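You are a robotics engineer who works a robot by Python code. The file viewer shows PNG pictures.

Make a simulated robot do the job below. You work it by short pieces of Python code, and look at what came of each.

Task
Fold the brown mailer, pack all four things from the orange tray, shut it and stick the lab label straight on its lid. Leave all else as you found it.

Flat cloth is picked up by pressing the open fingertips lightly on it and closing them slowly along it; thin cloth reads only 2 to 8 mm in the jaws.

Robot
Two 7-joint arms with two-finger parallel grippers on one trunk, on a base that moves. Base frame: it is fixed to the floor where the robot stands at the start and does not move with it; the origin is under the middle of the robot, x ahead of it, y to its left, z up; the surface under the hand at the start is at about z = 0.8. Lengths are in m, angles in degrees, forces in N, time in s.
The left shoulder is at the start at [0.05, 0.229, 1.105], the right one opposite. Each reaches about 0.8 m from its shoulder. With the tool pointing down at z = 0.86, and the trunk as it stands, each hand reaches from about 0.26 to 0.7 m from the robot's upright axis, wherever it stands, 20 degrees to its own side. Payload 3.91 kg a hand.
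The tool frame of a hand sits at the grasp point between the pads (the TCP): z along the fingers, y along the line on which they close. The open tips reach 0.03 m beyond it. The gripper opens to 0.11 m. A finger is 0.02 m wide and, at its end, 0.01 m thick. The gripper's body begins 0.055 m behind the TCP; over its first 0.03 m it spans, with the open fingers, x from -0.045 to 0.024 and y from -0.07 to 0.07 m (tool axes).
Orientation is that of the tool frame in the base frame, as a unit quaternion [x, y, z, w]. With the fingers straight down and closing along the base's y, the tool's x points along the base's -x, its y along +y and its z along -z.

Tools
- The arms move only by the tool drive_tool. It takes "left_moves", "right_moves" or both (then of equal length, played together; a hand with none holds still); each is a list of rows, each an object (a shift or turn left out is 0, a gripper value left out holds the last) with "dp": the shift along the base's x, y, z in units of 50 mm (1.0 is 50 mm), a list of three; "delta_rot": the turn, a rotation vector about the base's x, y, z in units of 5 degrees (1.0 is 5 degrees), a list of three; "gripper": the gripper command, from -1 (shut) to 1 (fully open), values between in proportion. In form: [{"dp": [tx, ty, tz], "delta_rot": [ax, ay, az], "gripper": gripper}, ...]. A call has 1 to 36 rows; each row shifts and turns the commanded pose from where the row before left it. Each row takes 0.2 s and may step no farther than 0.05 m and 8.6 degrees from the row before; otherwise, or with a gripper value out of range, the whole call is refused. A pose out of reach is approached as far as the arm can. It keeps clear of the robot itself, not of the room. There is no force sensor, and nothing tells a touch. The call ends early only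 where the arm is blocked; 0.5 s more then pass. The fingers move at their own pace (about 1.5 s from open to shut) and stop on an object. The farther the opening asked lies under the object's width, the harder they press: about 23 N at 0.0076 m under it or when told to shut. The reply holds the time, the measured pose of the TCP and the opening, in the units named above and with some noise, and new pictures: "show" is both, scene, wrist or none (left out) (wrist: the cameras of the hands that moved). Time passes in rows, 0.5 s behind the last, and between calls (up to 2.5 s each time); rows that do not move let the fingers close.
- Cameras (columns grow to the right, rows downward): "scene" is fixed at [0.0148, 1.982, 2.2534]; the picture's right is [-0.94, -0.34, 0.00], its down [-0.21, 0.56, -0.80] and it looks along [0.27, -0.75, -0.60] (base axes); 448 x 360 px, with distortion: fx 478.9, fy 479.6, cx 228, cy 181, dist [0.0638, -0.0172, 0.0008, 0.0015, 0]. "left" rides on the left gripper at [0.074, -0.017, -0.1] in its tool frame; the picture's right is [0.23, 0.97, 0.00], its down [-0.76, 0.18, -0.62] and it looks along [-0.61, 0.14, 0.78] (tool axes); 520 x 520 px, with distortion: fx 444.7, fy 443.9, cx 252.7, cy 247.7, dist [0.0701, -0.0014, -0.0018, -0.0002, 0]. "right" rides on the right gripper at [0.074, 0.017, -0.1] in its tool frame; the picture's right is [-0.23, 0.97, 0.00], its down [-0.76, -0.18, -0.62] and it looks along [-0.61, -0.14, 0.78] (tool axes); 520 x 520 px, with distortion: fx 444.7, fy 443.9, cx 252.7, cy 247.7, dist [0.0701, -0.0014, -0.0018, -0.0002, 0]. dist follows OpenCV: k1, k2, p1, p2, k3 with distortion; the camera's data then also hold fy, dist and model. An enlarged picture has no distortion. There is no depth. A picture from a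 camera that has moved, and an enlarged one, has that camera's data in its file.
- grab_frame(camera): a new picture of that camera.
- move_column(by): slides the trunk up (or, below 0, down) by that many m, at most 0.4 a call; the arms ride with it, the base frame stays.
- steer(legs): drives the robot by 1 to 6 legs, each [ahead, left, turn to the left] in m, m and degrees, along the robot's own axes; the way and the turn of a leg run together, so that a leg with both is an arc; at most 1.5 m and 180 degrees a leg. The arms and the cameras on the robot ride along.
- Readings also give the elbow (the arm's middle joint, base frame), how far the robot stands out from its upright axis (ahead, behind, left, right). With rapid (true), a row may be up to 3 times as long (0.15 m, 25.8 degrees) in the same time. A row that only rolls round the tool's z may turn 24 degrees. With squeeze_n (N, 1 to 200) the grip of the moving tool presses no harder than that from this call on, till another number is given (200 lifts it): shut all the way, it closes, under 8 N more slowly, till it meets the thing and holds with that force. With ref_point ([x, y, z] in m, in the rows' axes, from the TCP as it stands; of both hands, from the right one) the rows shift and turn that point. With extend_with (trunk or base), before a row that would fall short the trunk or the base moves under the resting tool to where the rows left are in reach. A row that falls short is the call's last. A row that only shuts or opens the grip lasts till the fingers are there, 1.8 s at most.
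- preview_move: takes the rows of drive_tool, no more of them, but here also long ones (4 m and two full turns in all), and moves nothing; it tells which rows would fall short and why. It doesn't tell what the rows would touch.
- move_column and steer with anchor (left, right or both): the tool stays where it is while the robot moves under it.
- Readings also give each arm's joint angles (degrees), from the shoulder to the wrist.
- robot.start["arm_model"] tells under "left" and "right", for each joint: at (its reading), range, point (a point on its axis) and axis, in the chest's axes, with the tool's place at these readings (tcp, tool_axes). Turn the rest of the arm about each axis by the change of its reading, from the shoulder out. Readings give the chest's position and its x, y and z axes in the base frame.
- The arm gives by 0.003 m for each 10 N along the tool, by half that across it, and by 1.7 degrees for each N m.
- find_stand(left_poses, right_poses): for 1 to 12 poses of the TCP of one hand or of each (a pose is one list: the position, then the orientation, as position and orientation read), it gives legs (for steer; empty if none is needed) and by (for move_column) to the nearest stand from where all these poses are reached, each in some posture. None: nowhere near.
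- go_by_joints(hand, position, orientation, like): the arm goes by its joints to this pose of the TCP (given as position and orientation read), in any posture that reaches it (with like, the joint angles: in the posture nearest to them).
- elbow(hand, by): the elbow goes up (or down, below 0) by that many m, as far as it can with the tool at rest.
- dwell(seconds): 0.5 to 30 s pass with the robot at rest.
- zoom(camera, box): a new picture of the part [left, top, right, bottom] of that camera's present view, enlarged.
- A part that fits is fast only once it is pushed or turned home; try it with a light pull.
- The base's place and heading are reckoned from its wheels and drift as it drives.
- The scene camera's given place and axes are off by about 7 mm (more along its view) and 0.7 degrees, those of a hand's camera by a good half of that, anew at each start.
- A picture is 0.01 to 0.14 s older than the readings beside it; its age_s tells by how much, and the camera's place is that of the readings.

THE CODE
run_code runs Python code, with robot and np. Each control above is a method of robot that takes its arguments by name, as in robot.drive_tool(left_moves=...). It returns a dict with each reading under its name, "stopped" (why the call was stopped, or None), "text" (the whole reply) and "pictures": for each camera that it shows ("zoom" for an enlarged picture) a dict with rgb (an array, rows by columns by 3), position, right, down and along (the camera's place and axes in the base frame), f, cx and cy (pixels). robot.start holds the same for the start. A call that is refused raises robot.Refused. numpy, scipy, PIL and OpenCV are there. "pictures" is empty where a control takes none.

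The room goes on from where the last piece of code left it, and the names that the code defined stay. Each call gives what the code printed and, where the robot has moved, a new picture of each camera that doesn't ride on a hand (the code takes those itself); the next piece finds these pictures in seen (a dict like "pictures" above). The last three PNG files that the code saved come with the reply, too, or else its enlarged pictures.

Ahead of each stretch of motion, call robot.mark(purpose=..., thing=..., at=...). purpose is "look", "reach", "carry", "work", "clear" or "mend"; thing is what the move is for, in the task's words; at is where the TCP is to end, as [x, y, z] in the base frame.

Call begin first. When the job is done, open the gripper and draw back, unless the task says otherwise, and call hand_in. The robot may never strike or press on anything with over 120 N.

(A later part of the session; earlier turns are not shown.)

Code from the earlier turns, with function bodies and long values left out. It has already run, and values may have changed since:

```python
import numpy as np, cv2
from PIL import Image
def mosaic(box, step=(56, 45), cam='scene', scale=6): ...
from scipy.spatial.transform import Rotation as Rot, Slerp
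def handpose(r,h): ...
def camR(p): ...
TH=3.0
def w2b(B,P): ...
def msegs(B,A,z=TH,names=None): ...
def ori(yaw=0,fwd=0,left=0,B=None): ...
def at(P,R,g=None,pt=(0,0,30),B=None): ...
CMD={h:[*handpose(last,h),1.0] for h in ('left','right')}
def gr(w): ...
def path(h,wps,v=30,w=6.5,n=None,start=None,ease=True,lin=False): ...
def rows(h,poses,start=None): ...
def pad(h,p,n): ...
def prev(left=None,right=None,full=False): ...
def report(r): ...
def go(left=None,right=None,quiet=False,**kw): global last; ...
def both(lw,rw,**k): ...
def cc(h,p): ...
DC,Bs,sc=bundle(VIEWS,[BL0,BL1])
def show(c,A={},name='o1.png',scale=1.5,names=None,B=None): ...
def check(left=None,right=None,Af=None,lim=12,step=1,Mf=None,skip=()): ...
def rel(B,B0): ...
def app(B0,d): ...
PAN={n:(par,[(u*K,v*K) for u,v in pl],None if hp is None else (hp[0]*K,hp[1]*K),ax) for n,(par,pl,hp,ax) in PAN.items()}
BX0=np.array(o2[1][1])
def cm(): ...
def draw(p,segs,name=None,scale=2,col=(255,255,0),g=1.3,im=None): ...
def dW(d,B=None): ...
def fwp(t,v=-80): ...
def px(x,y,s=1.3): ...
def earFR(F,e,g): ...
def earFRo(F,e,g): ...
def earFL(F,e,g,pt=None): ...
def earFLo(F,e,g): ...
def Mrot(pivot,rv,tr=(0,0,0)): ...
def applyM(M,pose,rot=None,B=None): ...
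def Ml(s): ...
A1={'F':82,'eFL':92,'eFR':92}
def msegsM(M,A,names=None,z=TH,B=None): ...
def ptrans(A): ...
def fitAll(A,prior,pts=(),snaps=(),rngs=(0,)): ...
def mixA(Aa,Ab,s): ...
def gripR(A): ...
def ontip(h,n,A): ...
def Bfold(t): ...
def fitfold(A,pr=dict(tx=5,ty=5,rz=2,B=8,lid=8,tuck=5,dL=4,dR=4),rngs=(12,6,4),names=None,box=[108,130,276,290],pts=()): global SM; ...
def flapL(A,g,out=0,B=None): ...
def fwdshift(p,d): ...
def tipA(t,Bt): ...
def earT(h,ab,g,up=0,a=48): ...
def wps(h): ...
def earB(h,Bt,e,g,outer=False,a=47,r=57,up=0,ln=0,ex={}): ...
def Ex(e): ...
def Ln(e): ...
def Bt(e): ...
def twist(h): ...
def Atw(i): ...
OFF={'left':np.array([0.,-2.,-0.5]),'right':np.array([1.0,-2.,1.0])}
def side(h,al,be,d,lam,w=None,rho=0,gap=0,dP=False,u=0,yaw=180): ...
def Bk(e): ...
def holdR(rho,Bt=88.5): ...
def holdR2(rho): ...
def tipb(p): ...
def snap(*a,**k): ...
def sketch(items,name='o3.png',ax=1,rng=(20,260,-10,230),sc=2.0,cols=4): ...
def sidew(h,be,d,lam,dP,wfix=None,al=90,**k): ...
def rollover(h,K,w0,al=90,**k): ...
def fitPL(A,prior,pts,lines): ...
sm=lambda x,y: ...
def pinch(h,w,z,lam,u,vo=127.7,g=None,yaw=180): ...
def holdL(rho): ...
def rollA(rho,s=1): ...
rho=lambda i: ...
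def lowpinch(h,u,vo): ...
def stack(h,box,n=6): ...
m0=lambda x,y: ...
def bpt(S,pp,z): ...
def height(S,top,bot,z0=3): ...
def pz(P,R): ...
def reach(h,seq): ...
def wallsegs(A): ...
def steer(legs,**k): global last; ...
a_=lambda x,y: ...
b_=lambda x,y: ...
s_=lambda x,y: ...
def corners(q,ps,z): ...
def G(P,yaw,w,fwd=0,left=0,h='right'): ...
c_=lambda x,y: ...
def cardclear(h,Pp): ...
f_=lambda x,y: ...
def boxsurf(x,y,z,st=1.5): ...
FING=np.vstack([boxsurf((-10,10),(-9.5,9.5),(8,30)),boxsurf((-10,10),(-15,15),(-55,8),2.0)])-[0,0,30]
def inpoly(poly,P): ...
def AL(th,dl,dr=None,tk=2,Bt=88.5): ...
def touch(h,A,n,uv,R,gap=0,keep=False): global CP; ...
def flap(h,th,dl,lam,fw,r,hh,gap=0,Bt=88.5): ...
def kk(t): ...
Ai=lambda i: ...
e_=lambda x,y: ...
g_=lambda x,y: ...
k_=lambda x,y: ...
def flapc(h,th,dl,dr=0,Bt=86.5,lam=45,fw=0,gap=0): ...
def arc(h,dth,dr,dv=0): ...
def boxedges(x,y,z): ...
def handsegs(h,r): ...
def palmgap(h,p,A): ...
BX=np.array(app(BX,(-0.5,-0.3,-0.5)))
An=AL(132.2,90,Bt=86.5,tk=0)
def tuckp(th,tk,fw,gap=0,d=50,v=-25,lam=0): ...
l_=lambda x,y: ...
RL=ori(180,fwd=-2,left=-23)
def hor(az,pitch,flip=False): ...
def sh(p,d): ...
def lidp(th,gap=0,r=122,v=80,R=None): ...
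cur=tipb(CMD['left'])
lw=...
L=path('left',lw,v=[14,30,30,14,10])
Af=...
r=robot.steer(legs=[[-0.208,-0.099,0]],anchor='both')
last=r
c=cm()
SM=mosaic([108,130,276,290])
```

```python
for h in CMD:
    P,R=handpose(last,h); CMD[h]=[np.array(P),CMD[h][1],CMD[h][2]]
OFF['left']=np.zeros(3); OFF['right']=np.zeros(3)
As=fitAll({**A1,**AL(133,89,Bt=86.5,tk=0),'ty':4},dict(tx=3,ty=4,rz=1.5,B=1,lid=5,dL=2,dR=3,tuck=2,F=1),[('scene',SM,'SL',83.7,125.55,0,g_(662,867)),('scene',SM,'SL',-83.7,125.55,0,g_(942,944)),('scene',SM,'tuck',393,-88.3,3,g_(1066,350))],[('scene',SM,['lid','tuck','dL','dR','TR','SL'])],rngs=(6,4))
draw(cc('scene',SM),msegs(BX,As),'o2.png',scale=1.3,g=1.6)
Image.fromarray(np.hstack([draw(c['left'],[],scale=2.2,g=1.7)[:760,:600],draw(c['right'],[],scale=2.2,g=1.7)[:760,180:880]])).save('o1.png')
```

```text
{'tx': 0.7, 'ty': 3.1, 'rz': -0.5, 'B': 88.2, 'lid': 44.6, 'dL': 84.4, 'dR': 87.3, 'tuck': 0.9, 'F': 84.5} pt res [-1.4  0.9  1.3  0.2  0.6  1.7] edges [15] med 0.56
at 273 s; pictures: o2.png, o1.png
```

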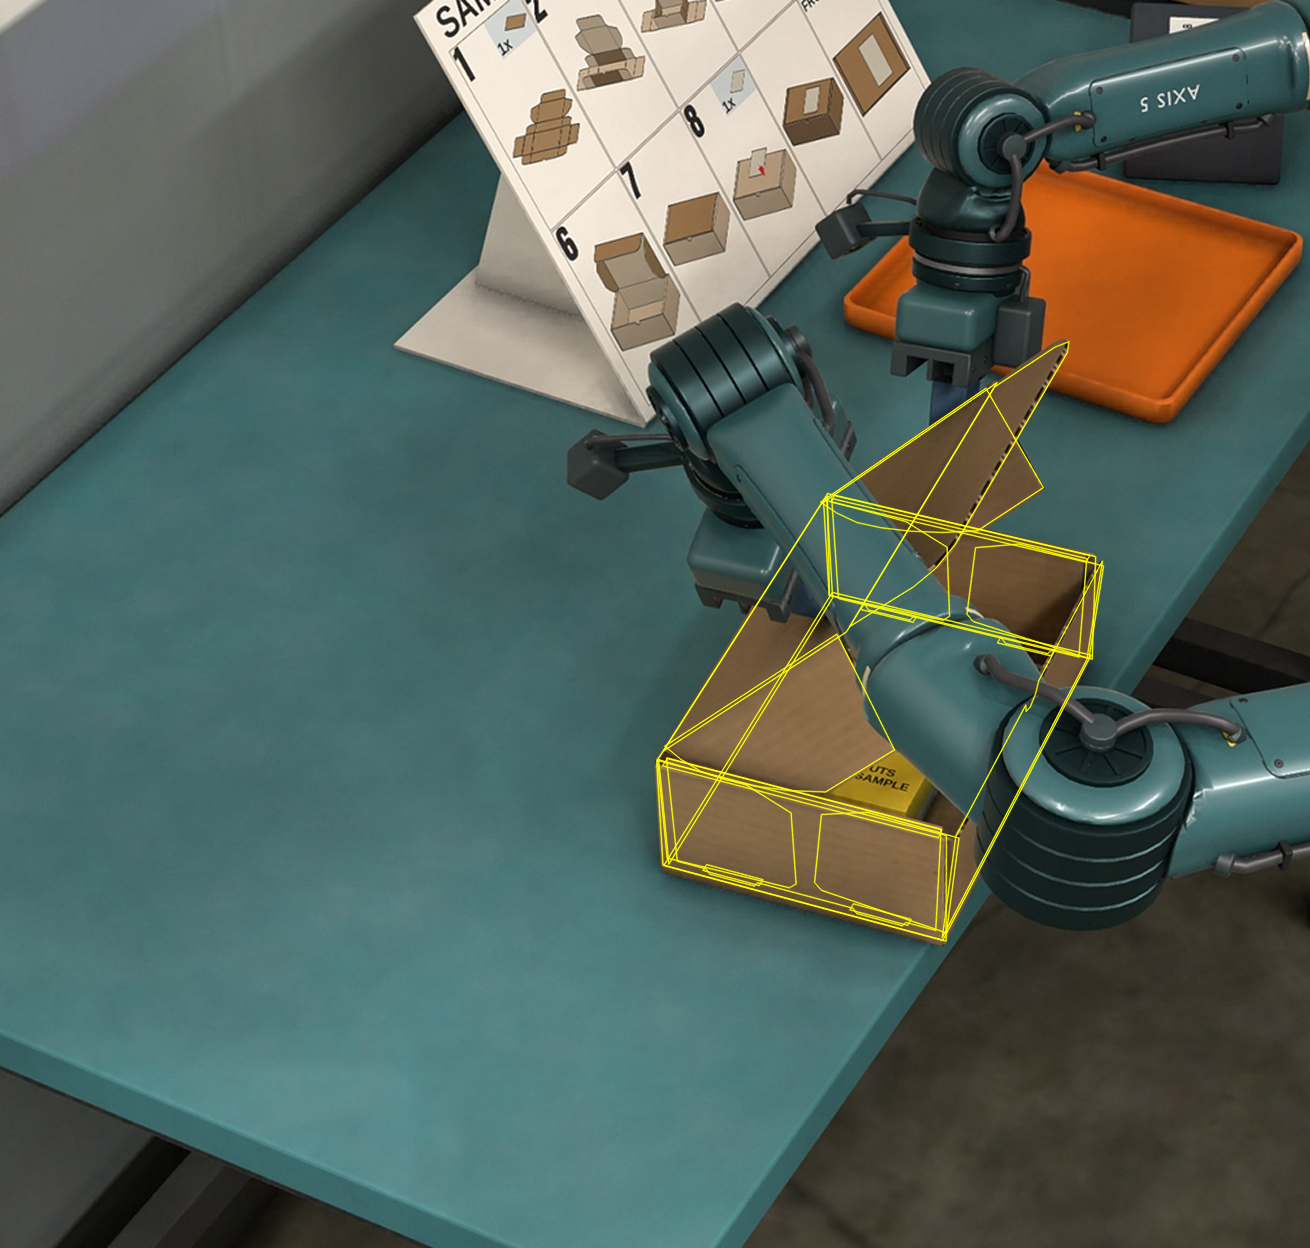

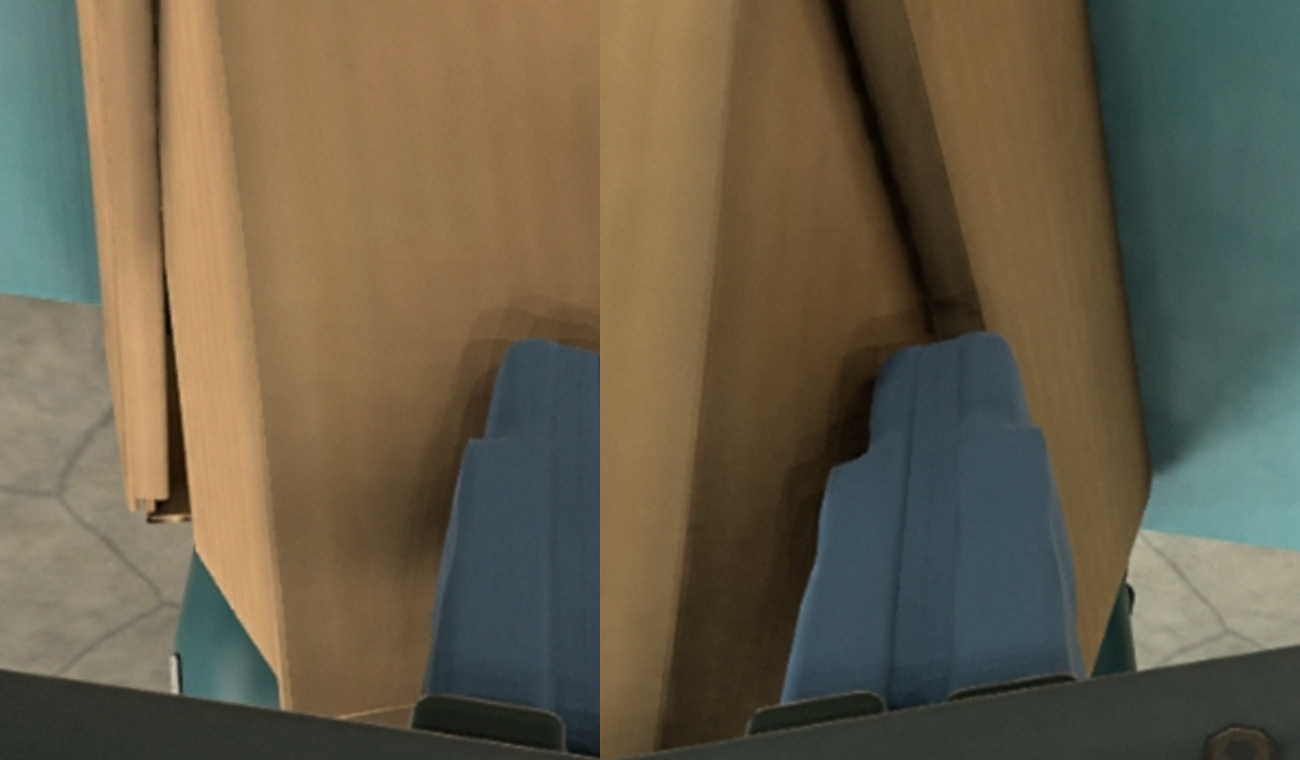

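```python
pl=[('left',c['left'],n,u,v,0,k_(*p)) for n,u,v,p in [('SL',-83.7,204,(129,510)),('IL',-79.4,210.4,(168,499)),('dL',289.8,183.8,(195,549)),('dL',313.6,114.9,(279,680)),('SL',-83.7,125.55,(104,335))]]
pr_=[('right',c['right'],'SR',-83.7,-125.55,0,k_(732,480))]
ln=[('left',c['left'],'SL',(-70,125.55,0),(70,125.55,0),[k_(78,5),k_(101,290)]),('left',c['left'],'IL',(-70,210.4,0),(70,210.4,0),[k_(153,10),k_(166,400)]),('left',c['left'],'lid',(170,114.9,0),(313,114.9,0),[k_(220,10),k_(270,500)]),
('right',c['right'],'SR',(-70,-125.55,0),(70,-125.55,0),[k_(668,5),k_(725,420)]),('right',c['right'],'SR',(-70,-204,0),(70,-204,0),[k_(485,5),k_(565,320)]),('right',c['right'],'lid',(170,-114.9,0),(313,-114.9,0),[k_(315,5),k_(245,740)])]
Ah=fitPL({**As,'dL':88,'dR':88},dict(tx=8,ty=8,rz=2,B=1,lid=4,dL=2,dR=2),pl+pr_,ln)
show(c,Ah,scale=1.4)
T=ptrans(Ah); P,R=handpose(last,'left'); Fq=(FING@(Rot.from_euler('z',-BX[3],degrees=True)*R).as_matrix().T+w2b(BX,P+R.apply([0,0,.03])))
Fq=(Fq-T['lid'][:3,3])@T['lid'][:3,:3]; i=np.argmax(Fq[:,2]); print('left contact on lid',(Fq[i]-[160.8,0,0]).round(1))
```

```text
{'tx': 3.3, 'ty': 7.5, 'rz': -0.6, 'B': 88.9, 'lid': 44.4, 'dL': 88.3, 'dR': 88.0} [ 1.   0.1  2.2 -1.9 -0.2 -0.5 -3.  -0.5  0.7  1.7 -0.6  2.4  0.6 -0.5 -2.1 -1.9 -3.2 -1.7 -0.8  1.3 -2.9 -0.7  0.5 -1.7]
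left contact on lid [122.2  81.8   0.8]
at 273 s; pictures: o1.png
```

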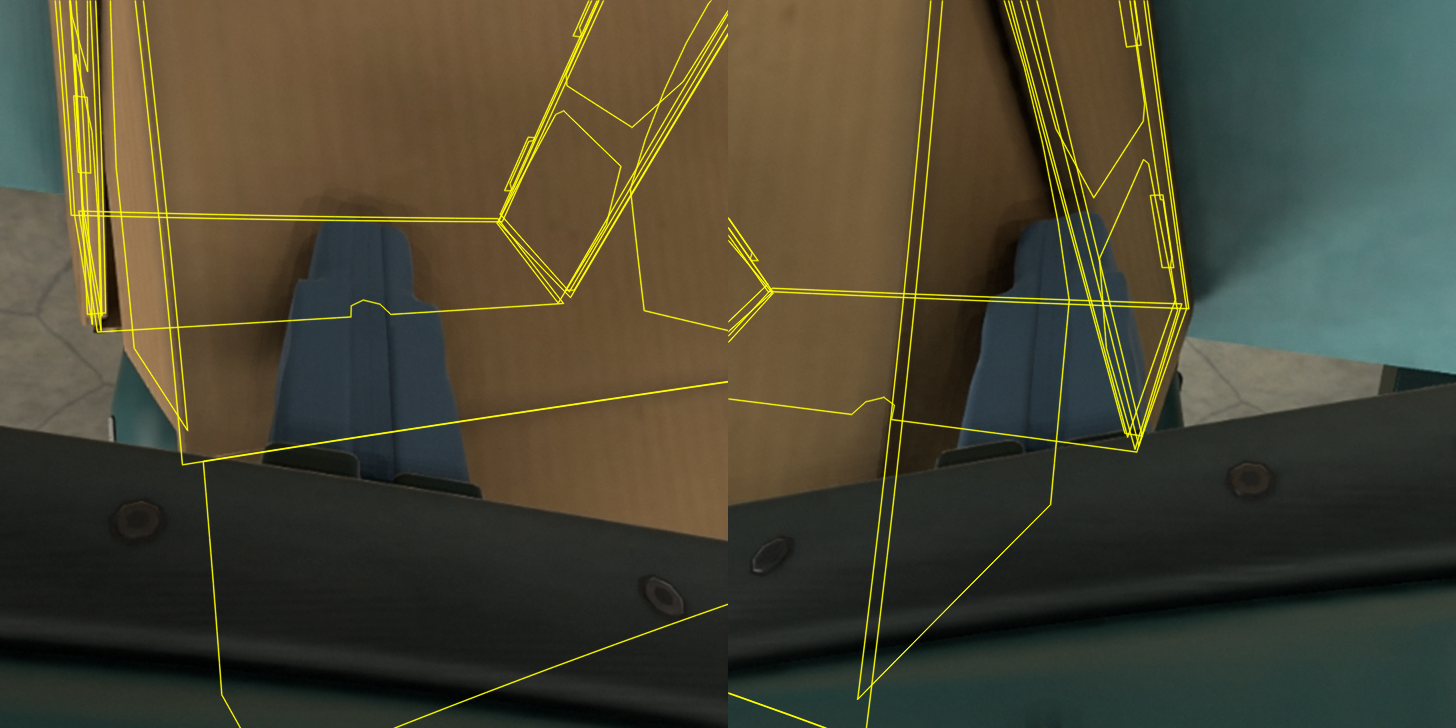

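```python
Ms=camR(SM); DC['scene']=DC['scene'].copy(); DC['scene'][:3]+=Ms.T@(dW((2.6,4.4,0))*1000)
BX=np.array(app(BX,(3.3,7.5,-0.6))); TEDGE=-181.6-rel(BX,BX0)[0]+2
BT=88.6
def AT(th,tk=0): return AL(th,88.5,Bt=BT,tk=tk)
def lidp(th,gap=0,R=None): return touch('left',AT(th),'lid',(160.8+122.2,81.8),RL if R is None else R,gap,keep=True)
def tuckp(th,tk,fw,gap=0,d=52,v=-30): return touch('right',AT(th,tk),'tuck',(321.07+d,v),ori(180,fwd=fw),gap)
print('left now',tipb(CMD['left']).round(1),tipb(lidp(133.3)).round(1))
cur=tipb(CMD['right'])
rw=[at(cur+[4,-16,16],ori(180,fwd=-2,left=20),-1),at((-12,-142,205),ori(180,fwd=0,left=14),-1),at((-62,-70,246),ori(180,fwd=3,left=4),-1),tuckp(146,0,4,10)]
Ra=path('right',rw,v=[20,36,36,28]); n=len(Ra)
ths=np.interp(np.arange(n),[0,1,n-3,n-1],[133.3,134,146,146]); La=[lidp(t) for t in ths]
tks=[0,10,22,35,48,61,74,86,97,103]; Rb=[tuckp(146,t,4+14*t/103) for t in tks]
check(La,Ra,lambda i:AT(ths[i]),lim=14); check([La[-1]]*len(Rb),Rb,lambda i:AT(146,tks[i]),lim=25)
prev(La,Ra+Rb); print([tipb(p).round().tolist() for p in Ra+Rb])
```

```text
left now [ 10.6  73.  172.7] [ 11.9  73.8 173.1]
10 rows; close: {'Lfing-lid': (0.4, 4), 'Rfing-dR': (9.8, 0), 'Rbody-lid': (12.0, 0), 'Rbody-dR': (12.0, 0), 'Rfing-tuck': (10.0, 9)}
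10 rows; close: {'Lfing-lid': (0.6, 9), 'Lfing-dL': (23.9, 9), 'Rfing-tuck': (0.1, 7)}
20 rows: every row is in reach
[[11.0, -136.0, 100.0], [12.0, -144.0, 118.0], [5.0, -144.0, 154.0], [-6.0, -143.0, 192.0], [-19.0, -137.0, 215.0], [-38.0, -111.0, 234.0], [-56.0, -80.0, 245.0], [-69.0, -57.0, 243.0], [-78.0, -39.0, 226.0], [-82.0, -30.0, 213.0], [-87.0, -30.0, 205.0], [-93.0, -30.0, 197.0], [-98.0, -30.0, 185.0], [-101.0, -30.0, 171.0], [-100.0, -30.0, 159.0], [-97.0, -30.0, 150.0], [-92.0, -30.0, 141.0], [-86.0, -30.0, 133.0], [-80.0, -30.0, 127.0], [-76.0, -30.0, 124.0]]
at 273 s; pictures: scene
```

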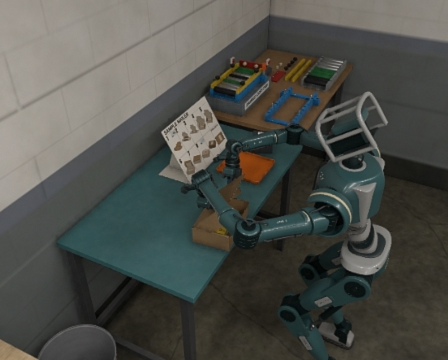

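```python
robot.mark(purpose='reach',thing='tuck flap of the lid',at=[float(x) for x in Ra[-1][0]])
r=go(La,Ra,quiet=True)
robot.mark(purpose='work',thing='fold the tuck flap down',at=[float(x) for x in Rb[-1][0]])
r=go(None,Rb)
c=cm(); SM=mosaic([140,150,276,270]); An=AT(146,103)
show(c,An,scale=1.4); draw(cc('scene',SM),msegs(BX,An),'o2.png',scale=1.6,g=1.6)
```

```text
left tip [ -6.2  73.2 154.5] meas-cmd [-0.1  0.1  1.7] [-0.1 -0.  -0.4] grip 0.1 q [ 95  56 -88  92 -69  82  42] elb [-233.  344.  322.]
right tip [-77.1 -29.1 126.8] meas-cmd [-1.3  0.8  2.5] [ 0.1 -0.2  0.2] grip 0.0 q [104  -5 -99  87 -94  79  86] elb [-203. -323.  374.]
t 277.4 stopped None chest z 1.1068
at 277 s; pictures: scene, o1.png, o2.png
```

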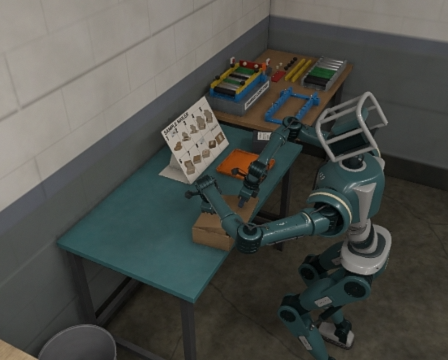

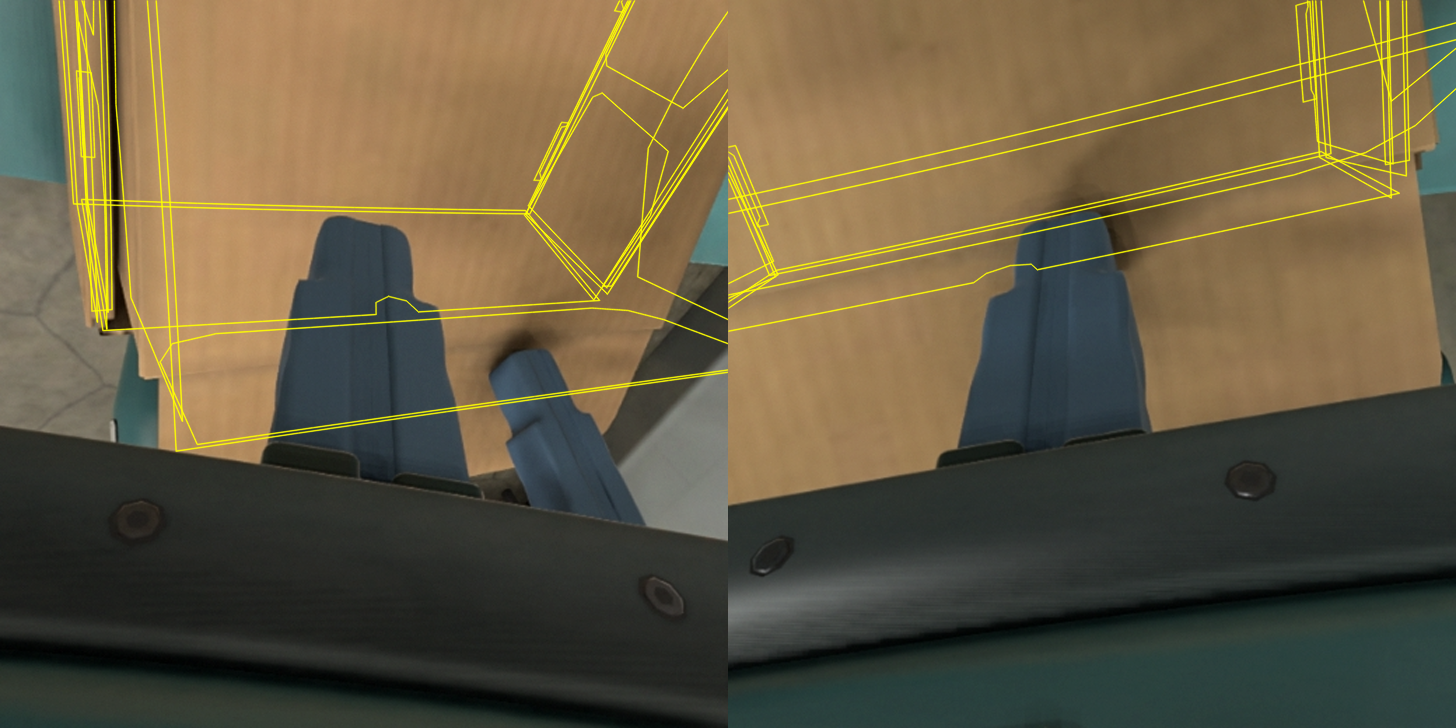

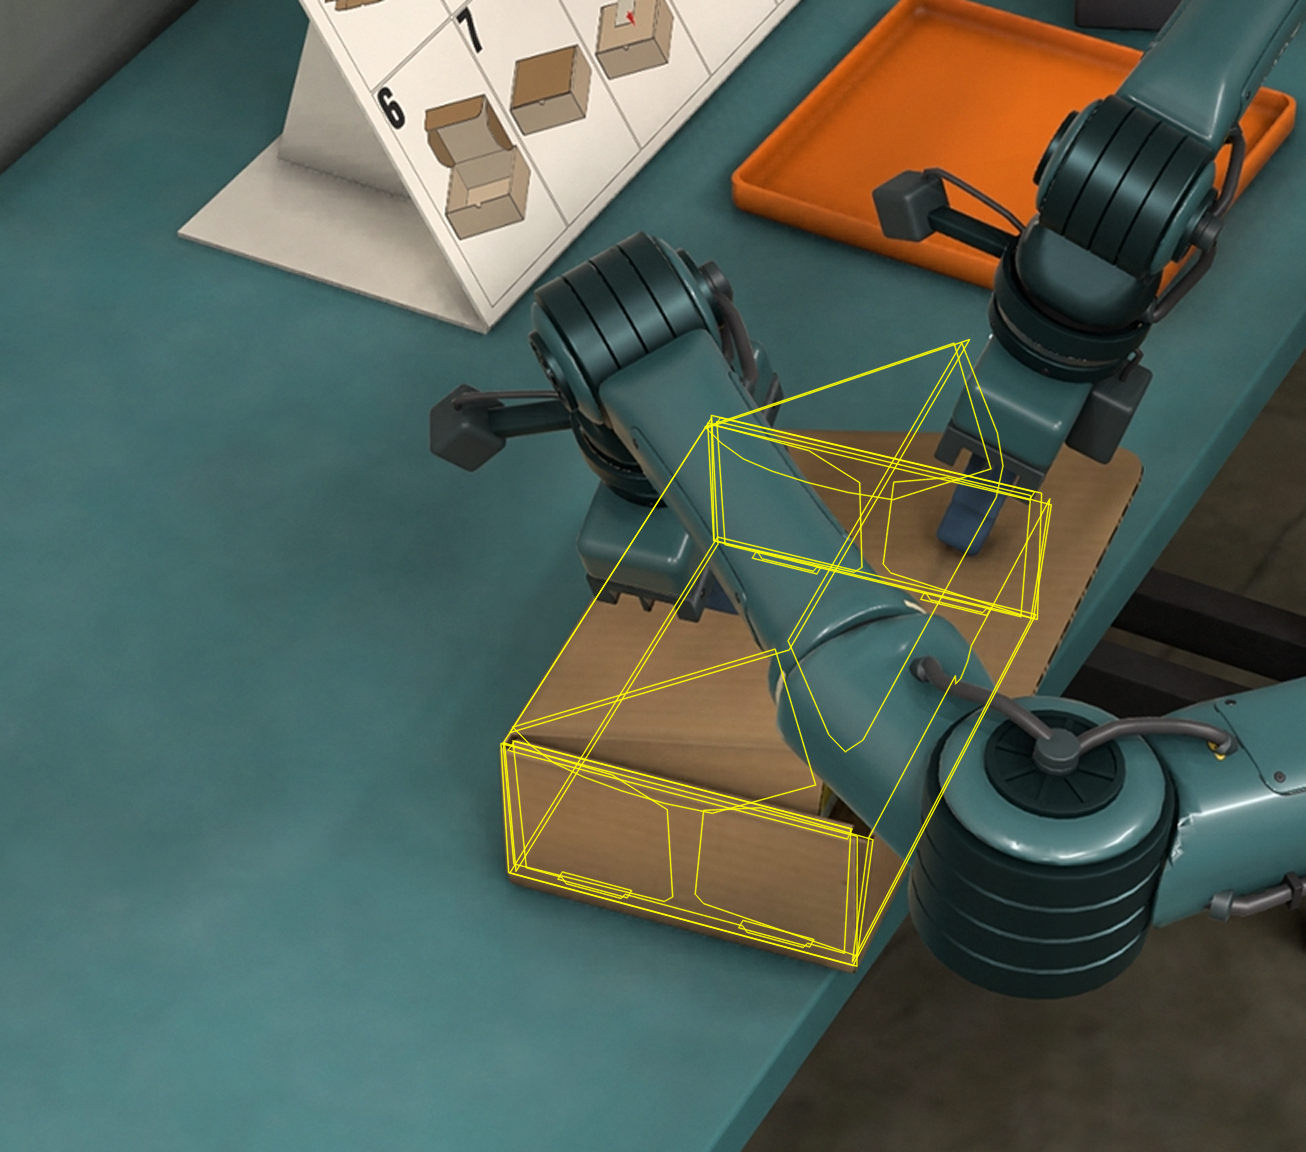

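```python
h_=lambda x,y:px(x,y,1.6)
pts=[('left',c['left'],'lid',321,114.9,0,e_(141,377)),('left',c['left'],'lid',321,-114.9,0,e_(661,329)),('left',c['left'],'SL',-83.7,204,0,e_(84,326)),('right',c['right'],'lid',321,-114.9,0,e_(1438-728,150)),('scene',SM,'SL',83.7,125.55,0,h_(510,881)),('scene',SM,'SL',-83.7,125.55,0,h_(855,973))]
ln=[('left',c['left'],'tuck',(393,-80,0),(393,80,0),[e_(470,477),e_(515,469)]),('scene',SM,'tuck',(393,-80,0),(393,80,0),[h_(1138,490),h_(1040,675)]),('left',c['left'],'tuck',(325,-110.4,0),(370,-110.4,0),[e_(647,335),e_(622,405)]),('right',c['right'],'tuck',(325,-110.4,0),(370,-110.4,0),[e_(1420-728,170),e_(1443-728,370)])]
Ah=fitPL(AT(163,5),dict(tx=4,ty=4,rz=1,B=1.5,lid=8,tuck=15),pts,ln)
show(c,Ah,scale=1.4); draw(cc('scene',SM),msegs(BX,Ah),'o2.png',scale=1.6,g=1.6)
def contact(h,A,n):
    T=ptrans(A)[n]; P,R=handpose(last,h); Fq=(FING@(Rot.from_euler('z',-BX[3],degrees=True)*R).as_matrix().T+w2b(BX,P+R.apply([0,0,.03])))
    Fq=(Fq-T[:3,3])@T[:3,:3]; m=Fq[:,2]>Fq[:,2].max()-0.3; return Fq[m].mean(0).round(1)
print('right on tuck',contact('right',Ah,'tuck')-[321.07,0,0],'left on lid',contact('left',Ah,'lid')-[160.8,0,0])
```

```text
{'tx': -1.4, 'ty': 0.0, 'rz': 0.1, 'B': 88.8, 'lid': 76.9, 'tuck': 2.2} [ 1.6  0.9  0.4 -0.1  2.9 -0.1 -0.9  0.2 -0.9 -2.2  1.7 -1.2  0.4 -0.4 -2.3 -0.2  3.3 -1.1 -2.3 -0.6]
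right on tuck [ 14.43 -29.     0.2 ] left on lid [113.2  81.9 -43.2]
at 277 s; pictures: o1.png, o2.png
```

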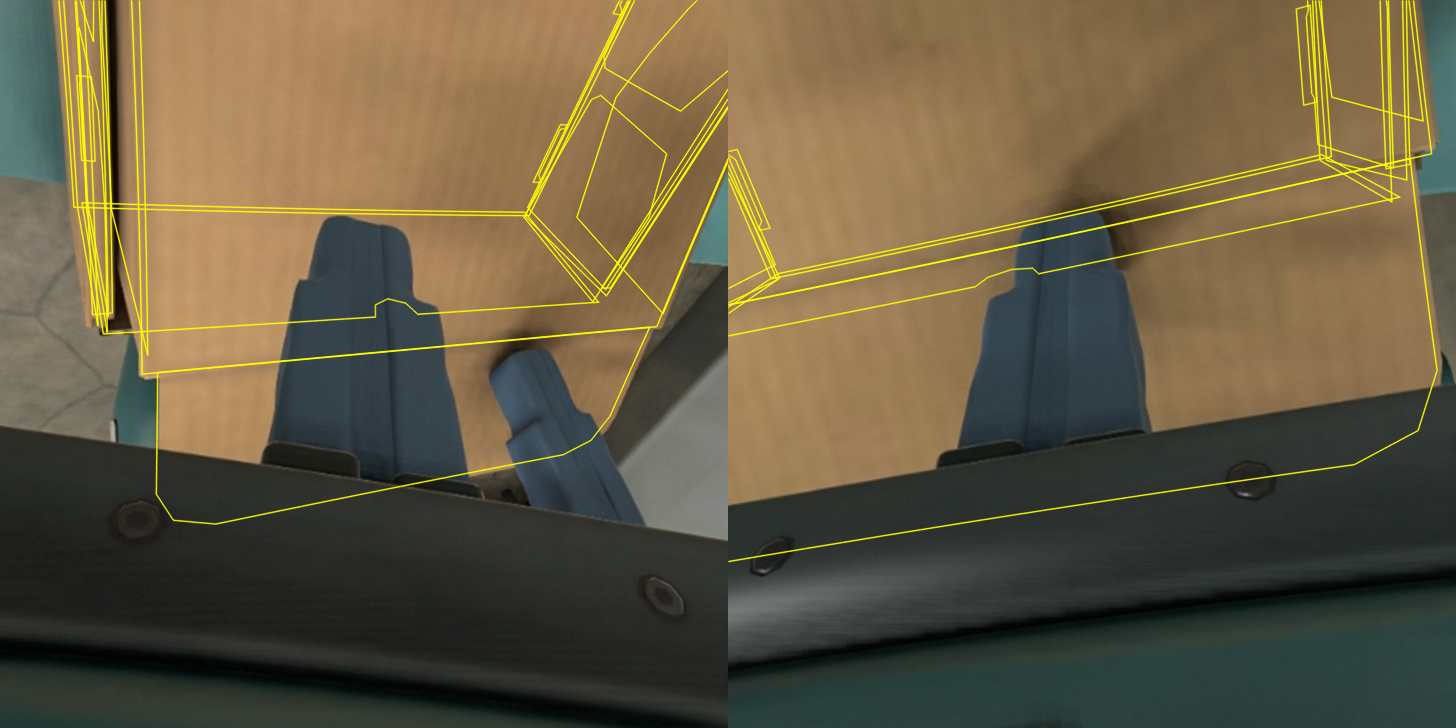

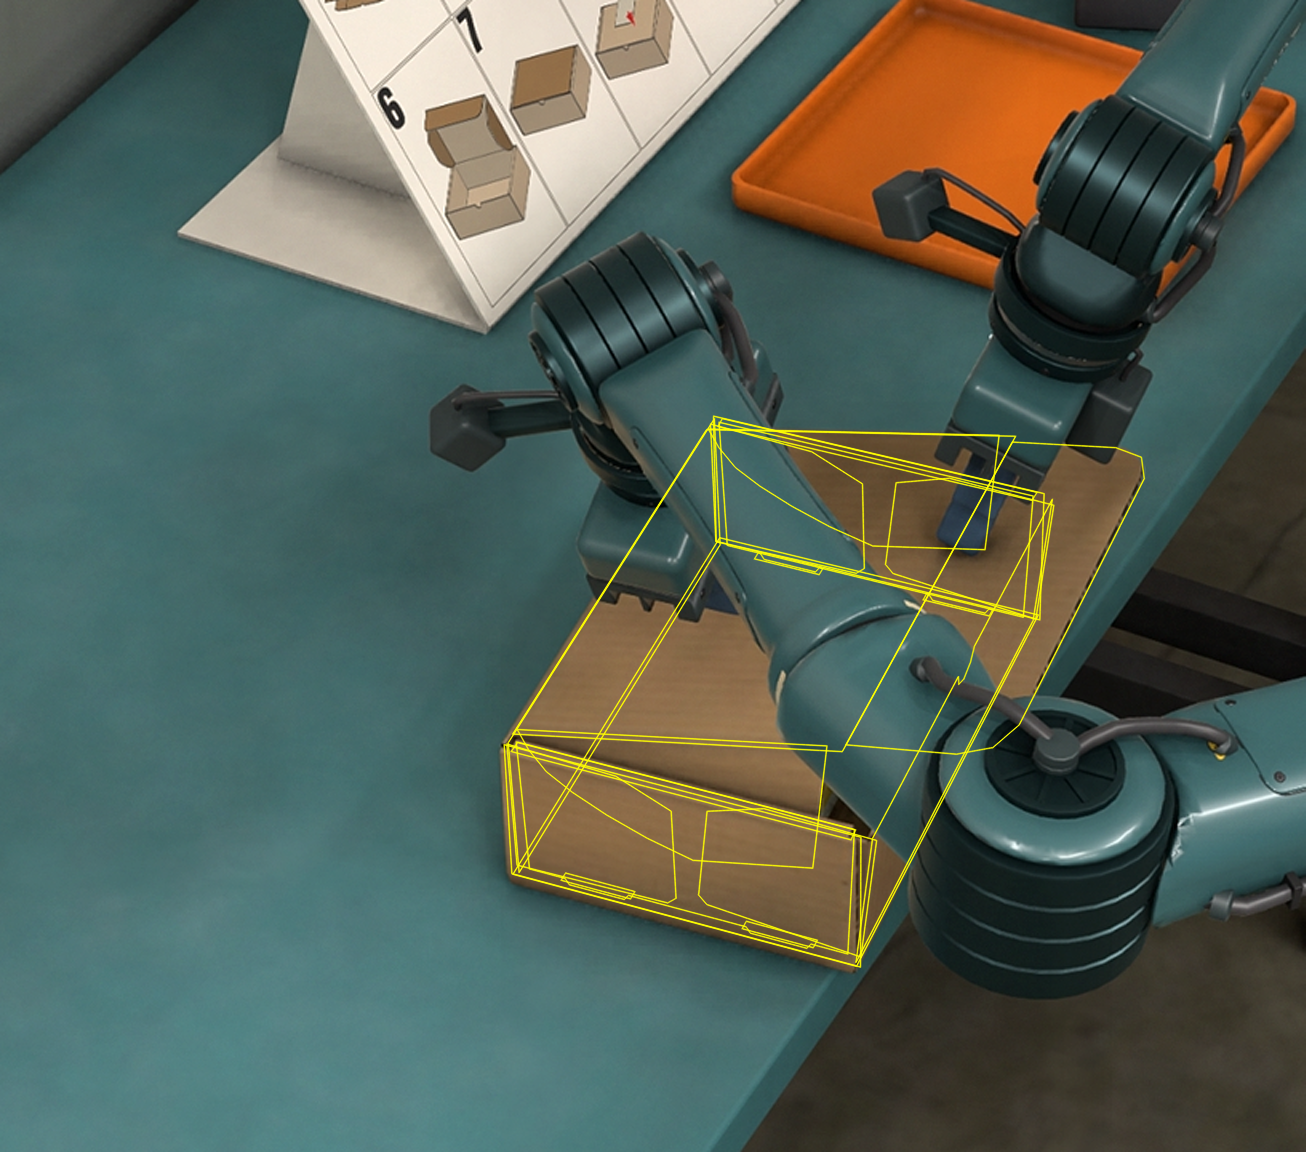

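```python
BX=np.array(app(BX,(-1.4,0,0.1))); TEDGE=-181.6-rel(BX,BX0)[0]+2
OFF['left']=np.array([0,0,-1.5]); OFF['right']=np.array([1,-0.8,-2.0])
RB=ori(180,fwd=10,left=-20)
VB=15
def backstop(gap=1.0):
    Rb=(Rot.from_euler('z',-BX[3],degrees=True)*RB).as_matrix(); Fp=FING@Rb.T+[0,VB,68]
    m=Fp[:,2]<82; return at(np.array([86.0+gap-Fp[m,0].min(),VB,68])+OFF['left'],RB,-1)
bs=backstop(); print('backstop',tipb(bs).round(1))
lw=[at((62,45,135),ori(180,fwd=5,left=-21),-1),fwdshift(bs,(9,3,30)),fwdshift(bs,(1.5,0,0))]
L=path('left',lw,v=[30,26,18])
R1=tuple(CMD['right']); n=len(L)
ths=np.interp(np.arange(n),[0,2,n-1],[165.7,164,139])
Rr=[applyM(Mrot((84,0,79.8),(0,165.7-t,0)),R1,rot=(0,-0.5*(165.7-t),0)) for t in ths]
print([tipb(p).round().tolist() for p in Rr])
check(L,Rr,lambda i:AT(ths[i],1),lim=25); prev(L,Rr)
```

```text
backstop [100.1  15.   66.5]
[[-75.0, -30.0, 124.0], [-73.0, -30.0, 127.0], [-72.0, -30.0, 129.0], [-63.0, -30.0, 144.0], [-53.0, -30.0, 158.0], [-42.0, -30.0, 171.0], [-30.0, -30.0, 183.0], [-17.0, -30.0, 195.0]]
8 rows; close: {'Rfing-lid': (3.0, 5), 'Rfing-tuck': (-1.1, 3), 'Lfing-B': (1.8, 7), 'Lfing-lid': (1.7, 7), 'Rbody-tuck': (16.7, 7), 'Lbody-lid': (10.0, 7), 'Lbody-dL': (20.8, 7)}
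8 rows: every row is in reach
at 277 s; pictures: scene
```

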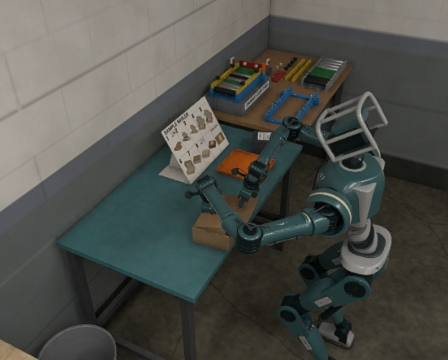

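```python
print(FING, OFF)
c=cm(); m=mosaic([140,150,276,270])
show({**c},AT(165.7,2),scale=1.4)
Image.fromarray(m['rgb']).save('o2.png')
```

```text
[[-10.      -9.5    -22.    ]
 [-10.      -9.5    -20.4286]
 [-10.      -9.5    -18.8571]
 ...
 [ 10.      15.     -26.0645]
 [ 10.      15.     -24.0323]
 [ 10.      15.     -22.    ]] {'left': array([ 0. ,  0. , -1.5]), 'right': array([ 1. , -0.8, -2. ])}
at 277 s; pictures: o1.png, o2.png
```

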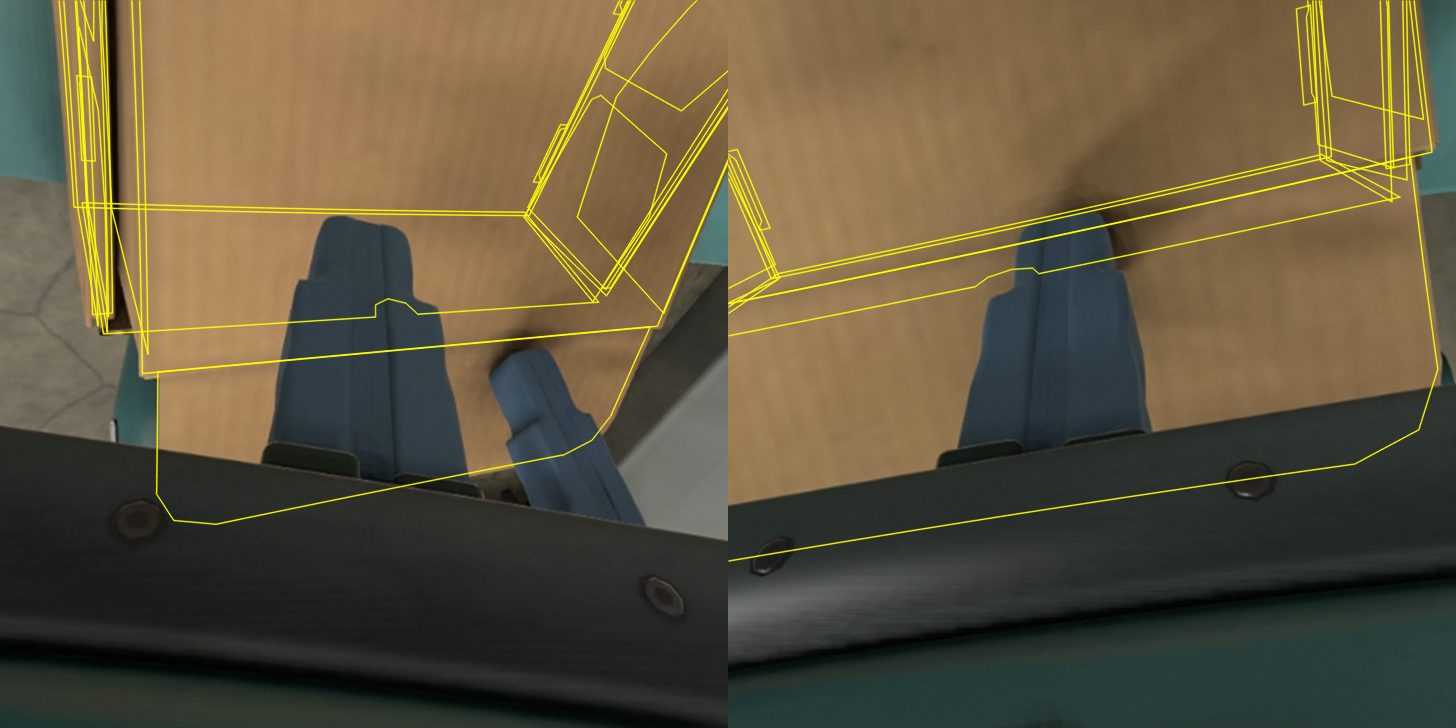

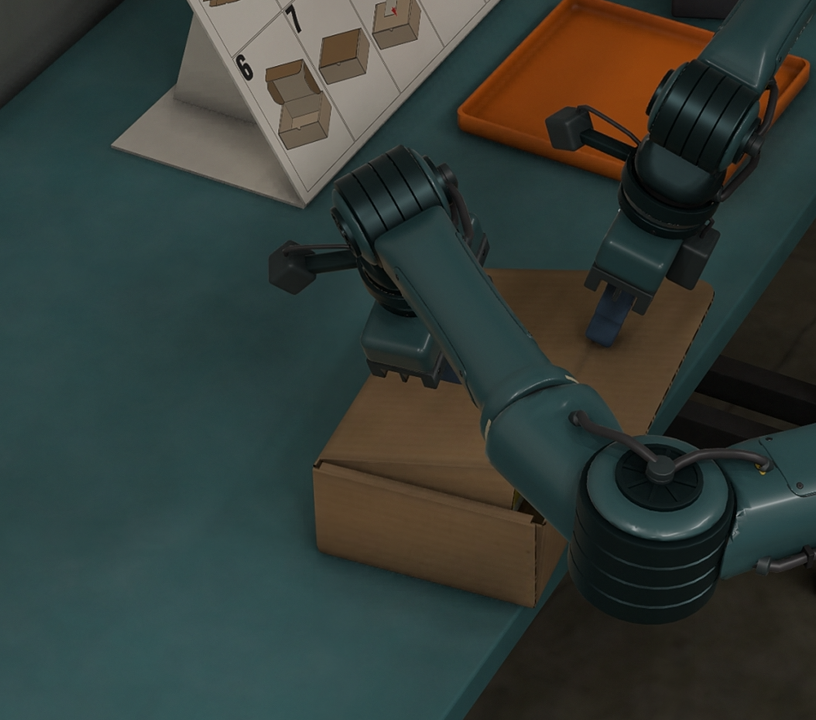

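```python
print(TH, BT, PAN['tuck'], PAN['dR'] if 'dR' in PAN else PAN.keys())
for h in ('left','right'):
    print(h,[ (j.get('name'),j['range']) for j in robot.start['arm_model'][h]['joints']] if 'joints' in robot.start['arm_model'][h] else robot.start['arm_model'][h])
def tpinch(th,tk,d=45,depth=15,w=None,h='right',al=0,dn=0):
    T=ptrans(AT(th,tk))['tuck']; s=-1 if h=='right' else 1
    P=(T@np.array([321.07+d,s*(110.4-depth),TH/2+dn,1]))[:3]
    es=T[:3,0]; ev=T[:3,1]
    z=-s*ev*np.cos(np.radians(al))+es*np.sin(np.radians(al)); x=-es*np.cos(np.radians(al))-s*ev*np.sin(np.radians(al))
    R=Rot.from_euler('z',BX[3],degrees=True)*Rot.from_matrix(np.stack([x,np.cross(z,x),z],1))
    return at(P+OFF[h],R,-1 if w is None else gr(w))
for th,tk in [(150,0),(150,50),(150,100),(155,100),(159,91)]:
    p=tpinch(th,tk); print(th,tk,tipb(p).round(1),(ptrans(AT(th,tk))['tuck']@np.array([393,0,TH/2,1]))[:3].round(1))
report(last)
```

```text
3.0 88.6 ('lid', [(321.07375, 110.36600000000001), (372.1875, 110.36600000000001), (386.57875, 104.2125), (393.03000000000003, 88.33250000000001), (393.03000000000003, -88.33250000000001), (386.57875, -104.2125), (372.1875, -110.36600000000001), (321.07375, -110.36600000000001)], (321.07375, 0.0), (0, -1, 0)) ('lid', [(162.77, -114.9315), (165.25125, -126.0475), (170.71, -137.9575), (180.63500000000002, -148.875), (194.53, -160.785), (211.4025, -172.69500000000002), (231.2525, -183.811), (289.81, -183.811), (313.63, -114.9315)], (0.0, -114.9315), (-1, 0, 0))
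left {'at': [102.42, 52.18, -80.86, 85.55, -83.52, 109.4, -144.83], 'range': [[-66.0, 170.0], [-23.0, 147.0], [-147.0, 147.0], [2.0, 144.0], [-164.0, 164.0], [-115.0, 115.0], [-172.0, 172.0]], 'point': [[0.05, 0.1646, 0.0], [0.05, 0.229, 0.0], [0.1057, 0.3025, 0.0123], [0.2502, 0.4618, 0.0473], [0.3351, 0.4264, 0.0813], [0.4925, 0.3157, 0.1491], [0.4925, 0.3157, 0.0941]], 'axis': [[0.0, -1.0, 0.0], [-0.215, 0.0, 0.9766], [-0.5989, -0.7899, -0.1319], [0.3349, -0.0975, -0.9372], [-0.7717, 0.5424, -0.3321], [0.575, 0.8181, 0.0], [0.0, 0.0, 1.0]], 'slides': [False, False, False, False, False, False, False], 'tcp': [0.4925, 0.3157, -0.0409], 'tool_axes': [[-1.0, -0.0012, 0.0], [-0.0012, 1.0, 0.0], [0.0, 0.0, -1.0]]}
right {'at': [98.97, 33.26, -83.05, 108.45, -79.03, 98.78, -103.49], 'range': [[-66.0, 170.0], [-23.0, 147.0], [-147.0, 147.0], [2.0, 144.0], [-164.0, 164.0], [-115.0, 115.0], [-172.0, 172.0]], 'point': [[0.05, -0.1646, 0.0], [0.05, -0.229, 0.0], [0.1268, -0.28, 0.0121], [0.3164, -0.3824, 0.0445], [0.3575, -0.2953, 0.0629], [0.4046, -0.0993, 0.0941], [0.4046, -0.0993, 0.0391]], 'axis': [[0.0, -1.0, 0.0], [0.1559, 0.0, -0.9878], [0.826, -0.5484, 0.1304], [-0.2203, -0.1012, 0.9702], [0.2307, 0.961, 0.1527], [-0.9724, 0.2335, -0.0003], [0.0003, -0.0001, -1.0]], 'slides': [False, False, False, False, False, False, False], 'tcp': [0.4047, -0.0993, -0.0959], 'tool_axes': [[-1.0, 0.0003, -0.0003], [0.0003, 1.0, -0.0001], [0.0003, -0.0001, -1.0]]}
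150 0 [-92.5 -96.2 180.5] [-116.8    0.   196. ]
150 50 [-95.8 -96.2 142.6] [-122.1    0.   135.4]
150 100 [-68.9 -96.2 115.7] [-79.1   0.   92.4]
155 100 [-71.6 -96.2 102.2] [-79.6   0.   78.1]
159 91 [-79.7 -96.2  93. ] [-89.9   0.   69.7]
left tip [ -4.7  73.2 154.5] meas-cmd [-0.1  0.1  1.7] [-0.1 -0.  -0.4] grip 0.1 q [ 95  56 -88  92 -69  82  42] elb [-231.  345.  322.]
right tip [-75.7 -29.  126.8] meas-cmd [-1.3  0.8  2.5] [ 0.1 -0.2  0.2] grip 0.0 q [104  -5 -99  87 -94  79  86] elb [-202. -323.  374.]
t 277.4 stopped None chest z 1.1068
at 277 s; pictures: none, as the robot has not moved
```

```python
r0=CMD['right']
pre=tpinch(150,2,depth=-25,w=30)
print(tipb(pre))
w1=at([-62,-45,190],ori(180,fwd=18,left=12),-1)
w2=at([-75,-125,215],ori(180,fwd=20,left=55),gr(20))
Ra=path('right',[w1,w2,pre],v=35)
Rb_=path('right',[tpinch(150,2,w=30)],start=Ra[-1])
fold=[tpinch(150,t) for t in np.linspace(2,100,15)[1:]]+[tpinch(153,100),tpinch(156,99),tpinch(159,93)]
r=prev(right=Ra+Rb_+fold)
print({k:v for k,v in r.items() if k not in('text','pictures')})
```

```text
[ -93.2503 -136.2     179.1529]
39 rows: every row is in reach
{'stopped': None, 'every row is in reach': ''}
at 277 s; pictures: scene
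```

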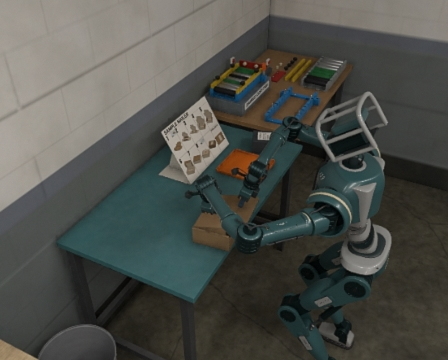

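```python
pre=tpinch(152,2,depth=-22,w=30)
w1=at([-58,-31,168],ori(180,fwd=20,left=6),-1)
w2=at([-66,-90,198],ori(180,fwd=24,left=45),gr(12))
w3=(tpinch(147,2,depth=-28)[0],Slerp([0,1],Rot.concatenate([w2[1],pre[1]]))(0.75),gr(30))
L,Rr=both([lidp(149)],[w1,w2,w3,pre],v=35)
L=pad('left',path('left',[lidp(149)],n=4),len(Rr))
for p in Rr: print(tipb(p).round(),round(p[2],2))
print(tipb(L[-1]))
check(L,Rr,lambda i:AT([165,163,158,153,150][i] if i<5 else 149,2),lim=20)
prev(L,Rr)
# fold check
ths=[152]*15+[154,156,158,159]; tks=list(np.linspace(2,101,15))+[101,100,96,91]
F=[tpinch(a,b) for a,b in zip(ths,tks)]; LF=[lidp(a-3) for a in ths]
check(LF,F,lambda i:AT(ths[i],tks[i]),lim=20,skip=('tuck',))
```

```text
[-67. -30. 144.] -1.0
[-58. -31. 169.] -1.0
[-58. -36. 176.] -0.96
[-59. -44. 182.] -0.93
[-60. -55. 187.] -0.89
[-62. -67. 191.] -0.86
[-64. -79. 195.] -0.82
[-66. -88. 197.] -0.79
[-68. -96. 198.] -0.75
[ -71. -105.  198.] -0.71
[ -73. -114.  196.] -0.66
[ -76. -122.  194.] -0.62
[ -78. -130.  191.] -0.58
[ -81. -135.  188.] -0.54
[ -84. -139.  185.] -0.49
[ -86. -140.  182.] -0.45
[ -90. -138.  179.] -0.45
[ -94. -135.  175.] -0.45
[ -97. -133.  173.] -0.45
[ -9.5568  73.0741 145.9867]
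19 rows; close: {'Rfing-lid': (18.2, 0), 'Rfing-tuck': (3.7, 9), 'Lfing-lid': (0.2, 18)}
19 rows: every row is in reach
19 rows; close: {'Lfing-lid': (5.2, 18), 'Rfing-dR': (0.0, 14), 'Rfing-SR': (-0.9, 17), 'Rfing-TR': (-1.1, 18), 'Rfing-IR': (-0.6, 18), 'Rfing-eFR': (-1.2, 18), 'Rfing-F': (4.2, 18)}
at 277 s; pictures: scene
```

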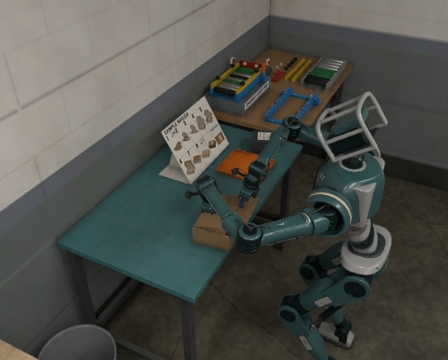

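```python
w2=at([-66,-92,204],ori(180,fwd=24,left=45),gr(12))
w3=(tpinch(146,2,depth=-30)[0],Slerp([0,1],Rot.concatenate([w2[1],pre[1]]))(0.75),gr(30))
Rr=path('right',[w1,w2,w3,pre],v=28)
L=pad('left',path('left',[lidp(149)],n=3),len(Rr))
check(L,Rr,lambda i:AT([165,161,156,151,149][i] if i<5 else 149,2),lim=20)
robot.mark(purpose='reach',thing='tuck flap of the mailer',at=[float(x) for x in pre[0]])
r=go(L,Rr)
c=cm(); m=mosaic([140,150,276,270])
show({**c},AT(152,2),scale=1.4)
show({'scene':m},AT(152,2),name='o2.png',scale=1.3)
```

```text
19 rows; close: {'Rfing-lid': (15.2, 0), 'Rfing-tuck': (7.2, 4), 'Lfing-lid': (0.2, 18)}
left tip [ -9.1  73.  147.4] meas-cmd [ 0.6 -0.1  1.4] [-0.1 -0.  -0.4] grip 0.1 q [ 95  57 -88  93 -69  81  43] elb [-234.  349.  319.]
right tip [ -95.8 -134.2  173.2] meas-cmd [ 0.7 -1.   0.5] [-0.2  0.1 -0.3] grip 29.9 q [ 51  40 -60  98 -34  48  34] elb [-335. -540.  158.]
t 281.7 stopped None chest z 1.1021
at 282 s; pictures: scene, o1.png, o2.png
```

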